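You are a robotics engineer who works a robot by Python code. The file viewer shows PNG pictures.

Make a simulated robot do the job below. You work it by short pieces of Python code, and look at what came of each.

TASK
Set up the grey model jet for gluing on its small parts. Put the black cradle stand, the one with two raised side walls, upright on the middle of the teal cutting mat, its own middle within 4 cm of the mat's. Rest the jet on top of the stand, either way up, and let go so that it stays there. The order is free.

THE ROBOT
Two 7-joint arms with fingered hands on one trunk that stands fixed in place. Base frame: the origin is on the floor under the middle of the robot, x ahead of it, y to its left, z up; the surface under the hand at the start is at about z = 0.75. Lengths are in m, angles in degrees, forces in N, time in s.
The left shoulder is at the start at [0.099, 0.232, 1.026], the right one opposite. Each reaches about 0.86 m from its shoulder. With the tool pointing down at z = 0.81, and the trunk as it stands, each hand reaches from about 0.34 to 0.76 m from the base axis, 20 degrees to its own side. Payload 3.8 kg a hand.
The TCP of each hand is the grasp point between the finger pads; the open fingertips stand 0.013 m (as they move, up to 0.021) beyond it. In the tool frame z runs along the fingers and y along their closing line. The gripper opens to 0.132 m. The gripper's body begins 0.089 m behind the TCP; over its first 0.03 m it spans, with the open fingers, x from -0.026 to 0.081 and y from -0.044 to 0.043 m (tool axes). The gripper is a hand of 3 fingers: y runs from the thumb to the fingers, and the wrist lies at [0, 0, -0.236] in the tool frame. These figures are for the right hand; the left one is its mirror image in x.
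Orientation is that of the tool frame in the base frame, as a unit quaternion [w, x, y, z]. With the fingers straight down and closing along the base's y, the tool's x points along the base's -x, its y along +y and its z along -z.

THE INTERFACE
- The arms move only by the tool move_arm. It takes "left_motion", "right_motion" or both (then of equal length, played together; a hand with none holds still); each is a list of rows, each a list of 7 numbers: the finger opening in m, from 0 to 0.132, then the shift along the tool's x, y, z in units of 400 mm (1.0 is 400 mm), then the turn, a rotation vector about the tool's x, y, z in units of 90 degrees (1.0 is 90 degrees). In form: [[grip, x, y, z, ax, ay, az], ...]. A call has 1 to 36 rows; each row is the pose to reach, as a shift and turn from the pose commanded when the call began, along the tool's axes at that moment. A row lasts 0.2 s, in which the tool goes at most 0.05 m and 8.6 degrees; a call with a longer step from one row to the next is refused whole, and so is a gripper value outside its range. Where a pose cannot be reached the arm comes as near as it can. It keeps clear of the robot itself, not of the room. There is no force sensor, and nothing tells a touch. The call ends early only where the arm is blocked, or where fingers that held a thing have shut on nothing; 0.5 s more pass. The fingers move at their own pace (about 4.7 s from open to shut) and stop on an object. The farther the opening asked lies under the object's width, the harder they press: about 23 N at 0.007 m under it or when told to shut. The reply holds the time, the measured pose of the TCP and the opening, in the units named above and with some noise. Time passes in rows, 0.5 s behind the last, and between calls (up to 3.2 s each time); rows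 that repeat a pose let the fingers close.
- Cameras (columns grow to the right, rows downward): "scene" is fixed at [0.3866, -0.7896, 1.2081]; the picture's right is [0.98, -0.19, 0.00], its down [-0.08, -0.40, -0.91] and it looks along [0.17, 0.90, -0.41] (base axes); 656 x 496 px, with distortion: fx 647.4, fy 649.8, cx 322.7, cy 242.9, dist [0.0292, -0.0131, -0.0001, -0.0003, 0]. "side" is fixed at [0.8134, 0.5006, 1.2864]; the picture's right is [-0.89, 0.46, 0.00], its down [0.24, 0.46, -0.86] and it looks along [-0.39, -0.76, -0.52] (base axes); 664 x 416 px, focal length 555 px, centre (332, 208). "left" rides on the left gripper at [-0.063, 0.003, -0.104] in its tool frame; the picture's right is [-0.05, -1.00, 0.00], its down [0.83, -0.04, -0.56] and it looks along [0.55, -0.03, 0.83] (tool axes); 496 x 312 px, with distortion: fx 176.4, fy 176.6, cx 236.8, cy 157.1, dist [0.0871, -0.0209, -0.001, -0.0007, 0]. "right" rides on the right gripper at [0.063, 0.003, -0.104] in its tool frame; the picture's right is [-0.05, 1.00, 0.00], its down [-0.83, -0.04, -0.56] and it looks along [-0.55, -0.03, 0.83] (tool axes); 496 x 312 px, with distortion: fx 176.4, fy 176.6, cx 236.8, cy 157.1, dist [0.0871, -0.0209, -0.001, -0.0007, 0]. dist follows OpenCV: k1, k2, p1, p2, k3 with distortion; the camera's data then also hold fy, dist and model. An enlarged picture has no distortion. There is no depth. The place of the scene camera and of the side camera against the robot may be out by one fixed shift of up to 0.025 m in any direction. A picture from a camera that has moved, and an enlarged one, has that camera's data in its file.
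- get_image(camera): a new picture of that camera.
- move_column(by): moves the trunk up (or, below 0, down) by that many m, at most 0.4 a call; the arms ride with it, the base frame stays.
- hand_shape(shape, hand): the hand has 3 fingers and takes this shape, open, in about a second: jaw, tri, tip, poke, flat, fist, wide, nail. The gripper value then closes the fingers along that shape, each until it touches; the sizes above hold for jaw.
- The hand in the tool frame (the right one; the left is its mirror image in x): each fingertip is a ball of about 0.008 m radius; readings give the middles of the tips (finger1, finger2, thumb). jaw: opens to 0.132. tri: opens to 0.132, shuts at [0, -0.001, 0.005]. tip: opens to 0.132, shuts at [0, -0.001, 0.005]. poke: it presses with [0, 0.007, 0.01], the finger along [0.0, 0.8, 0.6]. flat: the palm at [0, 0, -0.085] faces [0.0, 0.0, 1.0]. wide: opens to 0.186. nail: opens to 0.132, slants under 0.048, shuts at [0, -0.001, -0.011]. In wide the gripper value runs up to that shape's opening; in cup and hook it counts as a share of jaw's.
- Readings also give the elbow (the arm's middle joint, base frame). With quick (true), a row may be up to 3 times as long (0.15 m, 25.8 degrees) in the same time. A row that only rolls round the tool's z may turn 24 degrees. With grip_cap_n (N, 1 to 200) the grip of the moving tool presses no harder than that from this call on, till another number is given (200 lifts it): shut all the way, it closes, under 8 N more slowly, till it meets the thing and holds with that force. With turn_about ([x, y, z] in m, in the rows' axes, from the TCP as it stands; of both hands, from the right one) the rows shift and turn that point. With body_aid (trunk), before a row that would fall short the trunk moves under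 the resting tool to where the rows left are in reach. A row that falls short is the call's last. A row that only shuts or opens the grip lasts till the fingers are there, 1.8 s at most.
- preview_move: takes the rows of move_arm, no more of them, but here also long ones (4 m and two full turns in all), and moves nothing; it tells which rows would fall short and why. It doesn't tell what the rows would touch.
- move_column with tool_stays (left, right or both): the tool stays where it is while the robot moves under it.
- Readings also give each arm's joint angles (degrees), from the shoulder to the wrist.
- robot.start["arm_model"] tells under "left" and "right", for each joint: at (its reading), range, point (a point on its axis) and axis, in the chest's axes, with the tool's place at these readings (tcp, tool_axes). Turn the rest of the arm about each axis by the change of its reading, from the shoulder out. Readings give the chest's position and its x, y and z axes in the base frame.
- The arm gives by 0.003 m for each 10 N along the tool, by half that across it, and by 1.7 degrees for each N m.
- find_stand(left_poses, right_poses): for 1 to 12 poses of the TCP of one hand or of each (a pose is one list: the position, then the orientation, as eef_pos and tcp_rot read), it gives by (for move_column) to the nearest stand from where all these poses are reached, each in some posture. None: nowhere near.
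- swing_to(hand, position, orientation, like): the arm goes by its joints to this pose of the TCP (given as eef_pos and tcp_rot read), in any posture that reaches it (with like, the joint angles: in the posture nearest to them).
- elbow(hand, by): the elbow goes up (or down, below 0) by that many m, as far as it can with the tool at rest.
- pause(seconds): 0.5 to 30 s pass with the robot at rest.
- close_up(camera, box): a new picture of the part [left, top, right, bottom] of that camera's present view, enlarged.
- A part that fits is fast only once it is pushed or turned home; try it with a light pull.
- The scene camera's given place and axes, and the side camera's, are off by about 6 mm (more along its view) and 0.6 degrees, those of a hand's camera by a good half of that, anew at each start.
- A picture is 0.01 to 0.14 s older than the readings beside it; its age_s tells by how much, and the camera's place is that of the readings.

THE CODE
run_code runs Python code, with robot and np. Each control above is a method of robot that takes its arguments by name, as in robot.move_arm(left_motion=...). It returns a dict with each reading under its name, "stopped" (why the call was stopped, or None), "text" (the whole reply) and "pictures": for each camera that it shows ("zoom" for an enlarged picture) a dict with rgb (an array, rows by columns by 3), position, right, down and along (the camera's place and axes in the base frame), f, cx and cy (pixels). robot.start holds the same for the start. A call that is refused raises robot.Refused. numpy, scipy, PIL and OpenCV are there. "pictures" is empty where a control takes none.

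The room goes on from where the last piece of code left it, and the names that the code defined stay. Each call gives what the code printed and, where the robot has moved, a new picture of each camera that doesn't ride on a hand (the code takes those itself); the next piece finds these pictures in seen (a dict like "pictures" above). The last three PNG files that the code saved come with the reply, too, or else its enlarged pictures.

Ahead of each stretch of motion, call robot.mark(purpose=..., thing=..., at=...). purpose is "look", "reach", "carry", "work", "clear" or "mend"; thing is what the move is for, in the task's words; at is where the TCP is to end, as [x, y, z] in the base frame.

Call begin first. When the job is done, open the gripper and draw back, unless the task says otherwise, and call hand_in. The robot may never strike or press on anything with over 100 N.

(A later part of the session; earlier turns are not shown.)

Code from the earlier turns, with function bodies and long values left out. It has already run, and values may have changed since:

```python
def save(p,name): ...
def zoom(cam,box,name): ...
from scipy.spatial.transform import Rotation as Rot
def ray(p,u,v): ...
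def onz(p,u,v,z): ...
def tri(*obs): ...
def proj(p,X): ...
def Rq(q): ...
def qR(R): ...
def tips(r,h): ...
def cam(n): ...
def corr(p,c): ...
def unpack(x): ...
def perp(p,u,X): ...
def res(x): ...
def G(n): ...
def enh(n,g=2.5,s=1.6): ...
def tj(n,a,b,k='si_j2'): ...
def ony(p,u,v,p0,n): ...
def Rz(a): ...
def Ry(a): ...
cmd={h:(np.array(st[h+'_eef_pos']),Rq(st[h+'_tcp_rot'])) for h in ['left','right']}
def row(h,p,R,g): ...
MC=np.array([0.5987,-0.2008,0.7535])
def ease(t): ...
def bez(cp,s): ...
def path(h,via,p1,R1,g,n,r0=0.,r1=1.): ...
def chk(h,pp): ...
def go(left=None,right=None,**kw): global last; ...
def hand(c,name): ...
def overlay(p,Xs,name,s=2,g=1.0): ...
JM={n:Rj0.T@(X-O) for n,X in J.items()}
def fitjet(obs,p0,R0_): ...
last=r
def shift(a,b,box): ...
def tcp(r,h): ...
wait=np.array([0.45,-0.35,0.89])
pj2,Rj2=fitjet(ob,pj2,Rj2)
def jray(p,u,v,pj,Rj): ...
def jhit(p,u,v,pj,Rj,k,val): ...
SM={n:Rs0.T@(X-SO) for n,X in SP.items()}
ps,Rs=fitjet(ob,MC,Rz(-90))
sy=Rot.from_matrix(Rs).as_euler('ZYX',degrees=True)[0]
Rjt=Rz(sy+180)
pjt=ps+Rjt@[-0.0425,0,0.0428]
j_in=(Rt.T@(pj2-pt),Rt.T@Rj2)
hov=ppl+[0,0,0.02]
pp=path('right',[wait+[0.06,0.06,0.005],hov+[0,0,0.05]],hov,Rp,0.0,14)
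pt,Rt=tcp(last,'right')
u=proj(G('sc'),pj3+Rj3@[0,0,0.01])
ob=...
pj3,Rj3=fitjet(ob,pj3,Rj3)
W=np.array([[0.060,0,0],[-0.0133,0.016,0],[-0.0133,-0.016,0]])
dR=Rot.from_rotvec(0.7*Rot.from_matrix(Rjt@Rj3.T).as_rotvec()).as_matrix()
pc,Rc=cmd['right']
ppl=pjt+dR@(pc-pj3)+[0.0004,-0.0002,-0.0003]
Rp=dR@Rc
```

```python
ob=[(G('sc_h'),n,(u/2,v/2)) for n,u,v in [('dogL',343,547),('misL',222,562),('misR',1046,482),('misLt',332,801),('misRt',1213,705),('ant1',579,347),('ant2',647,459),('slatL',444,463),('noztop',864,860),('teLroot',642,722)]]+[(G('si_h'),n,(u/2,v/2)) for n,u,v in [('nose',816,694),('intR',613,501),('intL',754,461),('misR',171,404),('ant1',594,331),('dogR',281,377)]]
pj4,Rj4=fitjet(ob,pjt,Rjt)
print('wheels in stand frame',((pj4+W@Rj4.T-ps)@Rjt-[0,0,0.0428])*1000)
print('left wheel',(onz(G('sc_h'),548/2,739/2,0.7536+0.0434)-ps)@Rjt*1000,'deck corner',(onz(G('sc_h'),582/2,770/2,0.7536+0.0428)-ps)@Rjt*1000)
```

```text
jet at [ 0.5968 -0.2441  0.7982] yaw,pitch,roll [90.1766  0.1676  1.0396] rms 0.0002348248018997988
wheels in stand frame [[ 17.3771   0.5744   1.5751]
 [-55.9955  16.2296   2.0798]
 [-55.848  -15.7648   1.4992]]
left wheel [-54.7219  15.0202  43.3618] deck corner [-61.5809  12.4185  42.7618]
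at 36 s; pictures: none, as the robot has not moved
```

```python
p5=ppl+[0.0003,0,-0.0014]
robot.mark(purpose='carry',thing='grey model jet',at=list(map(float,p5)))
go(right=[(p5,Rp,0.0)])
restR=np.array([0.46,-0.29,0.99])
robot.mark(purpose='clear',thing='grey model jet',at=list(map(float,restR)))
go(right=[(p5,Rp,0.056)]+path('right',[p5+[0,0,0.08],p5+[0,0,0.16]],restR,Rp,0.056,14))
zoom('side',[190,180,330,290],'si_i');enh('si_i',0.8,2)
zoom('scene',[335,275,505,405],'sc_i');enh('sc_i',1,2)
```

```text
right max step 0.0014317821063275862 2.0551767143339637e-16
right err [-0.0011 -0.      0.0011] [0.1448 0.0889 0.4252]
stopped: None
time: 36.2
left_eef_pos: [0.4893, 0.1705, 0.9413]
left_tcp_rot: [0.16, 0.376, 0.91, -0.067]
left_opening: 0.0711
left_shape: jaw
left_fingertips: [[-0.0122, 0.0437, 0.0049], [0.012, 0.0434, 0.0046], [0.0006, -0.0451, 0.0039]]
left_joint angles: [119.7, 84.4, -61.3, 119.8, -76.4, 82.0, -68.6]
left_elbow: [0.2938, 0.4816, 1.0967]
right_eef_pos: [0.5964, -0.1955, 0.827]
right_tcp_rot: [-0.001, 0.709, -0.705, 0.019]
right_opening: 0.026
right_shape: jaw
right_fingertips: [[0.0117, 0.021, 0.005], [-0.0124, 0.0198, 0.005], [-0.0006, -0.0209, 0.004]]
right_joint angles: [121.2, 63.2, -81.6, 86.0, -82.7, 87.7, 49.3]
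right_elbow: [0.3735, -0.3991, 1.071]
right joints allow a turn about the tool's z of: [120.0, -220.0]
trunk travel left (down, up): [-0.313, 0.168]
chest position: [0.0521, -0.0008, 1.0155]
chest axes: [[0.8512, 0.0, -0.5249], [0.0, 1.0, 0.0], [0.5249, 0.0, 0.8512]]
right max step 0.0291425417276598 0.0
right err [-0.0009  0.0003  0.0021] [-0.0912 -0.1607 -0.0611]
stopped: None
time: 40.7
left_eef_pos: [0.4891, 0.1704, 0.9413]
left_tcp_rot: [0.16, 0.376, 0.91, -0.067]
left_opening: 0.0711
left_shape: jaw
left_fingertips: [[-0.0122, 0.0437, 0.0049], [0.012, 0.0434, 0.0046], [0.0006, -0.0451, 0.0039]]
left_joint angles: [119.8, 84.4, -61.2, 119.8, -76.3, 82.1, -68.6]
left_elbow: [0.2923, 0.4822, 1.0989]
right_eef_pos: [0.4591, -0.2897, 0.9921]
right_tcp_rot: [0.001, -0.706, 0.708, -0.022]
right_opening: 0.0556
right_shape: jaw
right_fingertips: [[0.0122, 0.035, 0.0049], [-0.0122, 0.0348, 0.0053], [-0.0006, -0.0371, 0.0041]]
right_joint angles: [135.0, 90.3, -72.7, 108.7, -67.3, 106.5, 52.1]
right_elbow: [0.2598, -0.4925, 1.1311]
right joints allow a turn about the tool's z of: [120.0, -220.0]
trunk travel left (down, up): [-0.313, 0.168]
chest position: [0.0519, -0.0008, 1.0144]
chest axes: [[0.8507, 0.0, -0.5257], [0.0, 1.0, 0.0], [0.5257, -0.0001, 0.8507]]
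si_i {'position': array([0.8134, 0.5006, 1.2864]), 'right': array([-0.8895,  0.457 ,  0.    ]), 'down': array([ 0.236 ,  0.4593, -0.8563]), 'along': array([-0.3913, -0.7617, -0.5164]), 'f': 2099.0, 'cx': 604.3, 'cy': 105.9, 'age_s': 0.091, 'rgb': (416, 664, 3)}
sc_i {'position': array([ 0.3866, -0.7896,  1.2081]), 'right': array([ 0.9817, -0.1905,  0.    ]), 'down': array([-0.0777, -0.4002, -0.9131]), 'along': array([ 0.1739,  0.8964, -0.4077]), 'f': 2503.5, 'cx': -47.6, 'cy': -122.9, 'age_s': 0.055, 'rgb': (502, 656, 3)}
at 41 s; pictures: scene, side, si_i.png, sc_i.png
```

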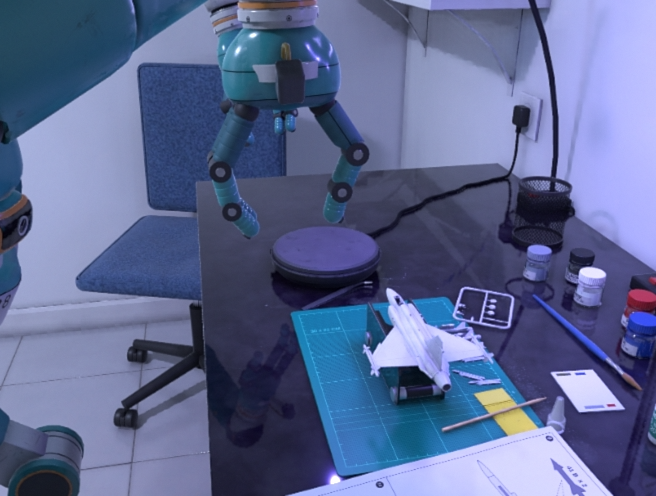

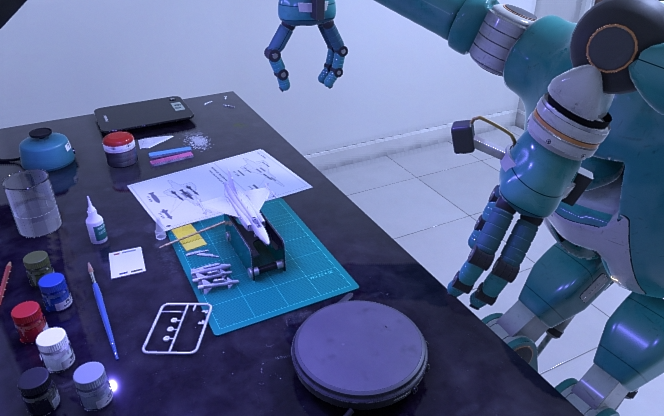

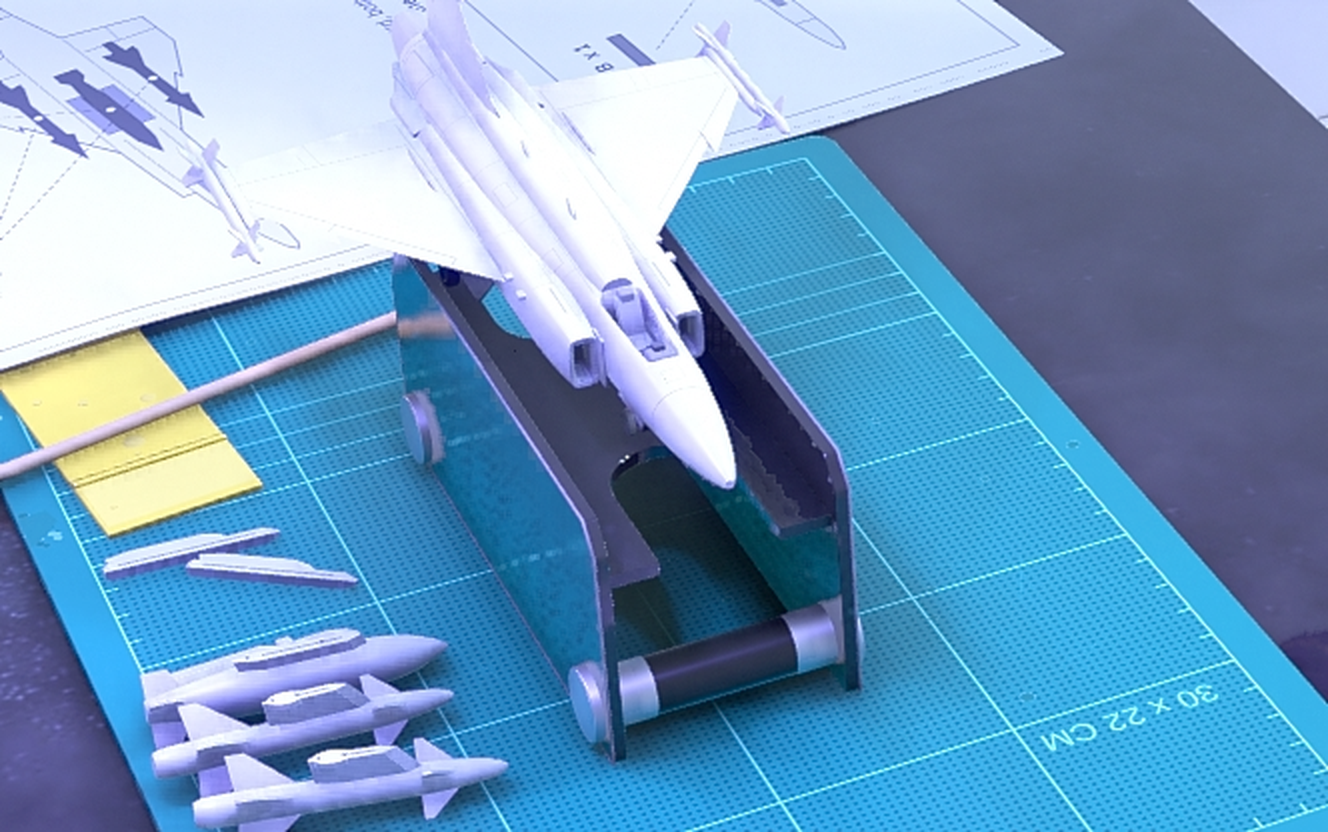

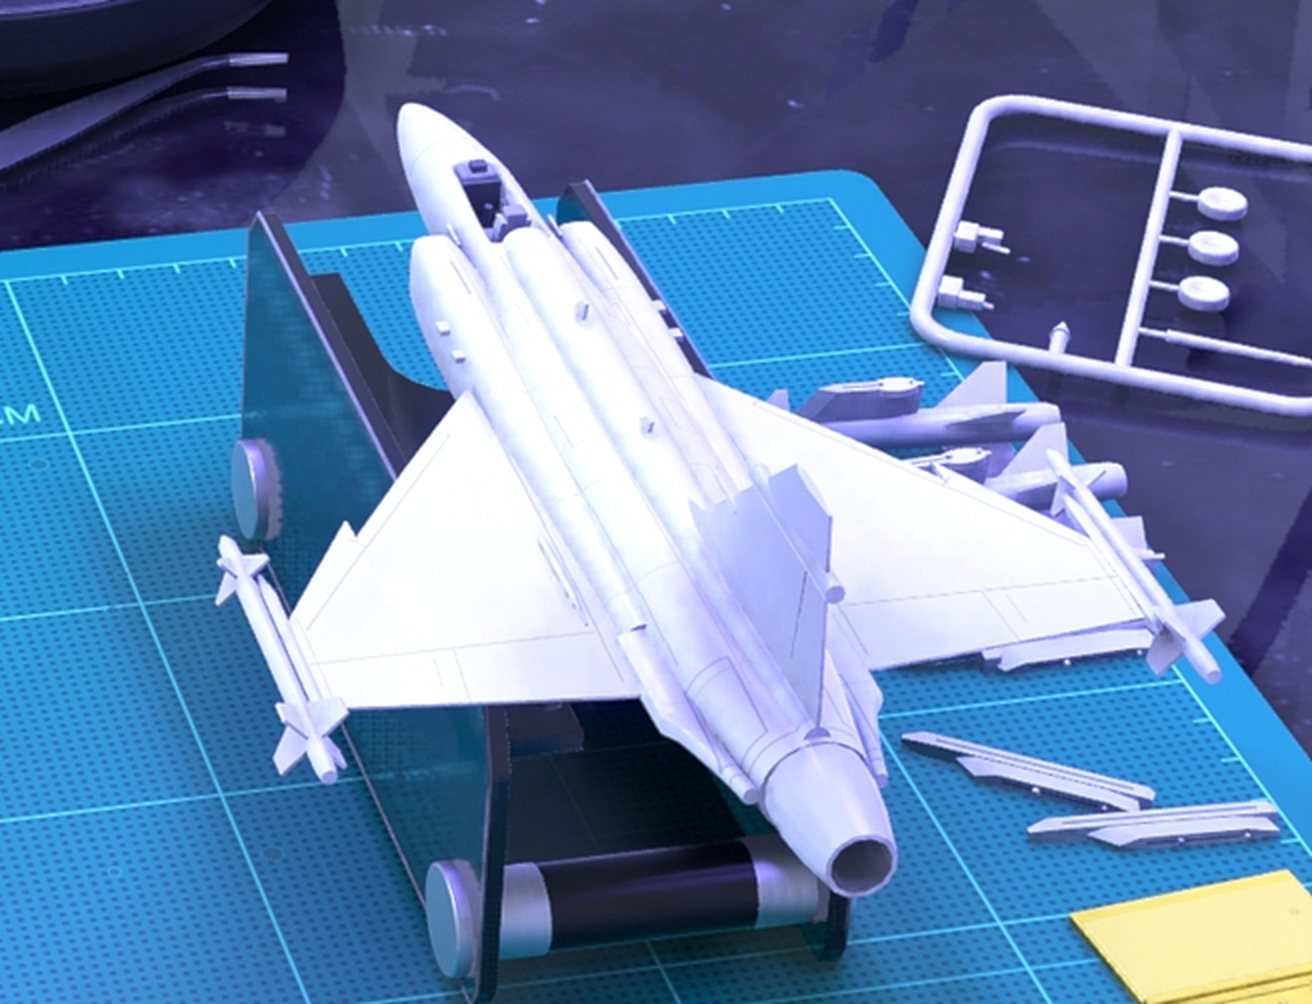

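Request:
hand_in()

```text
Handed in.
```

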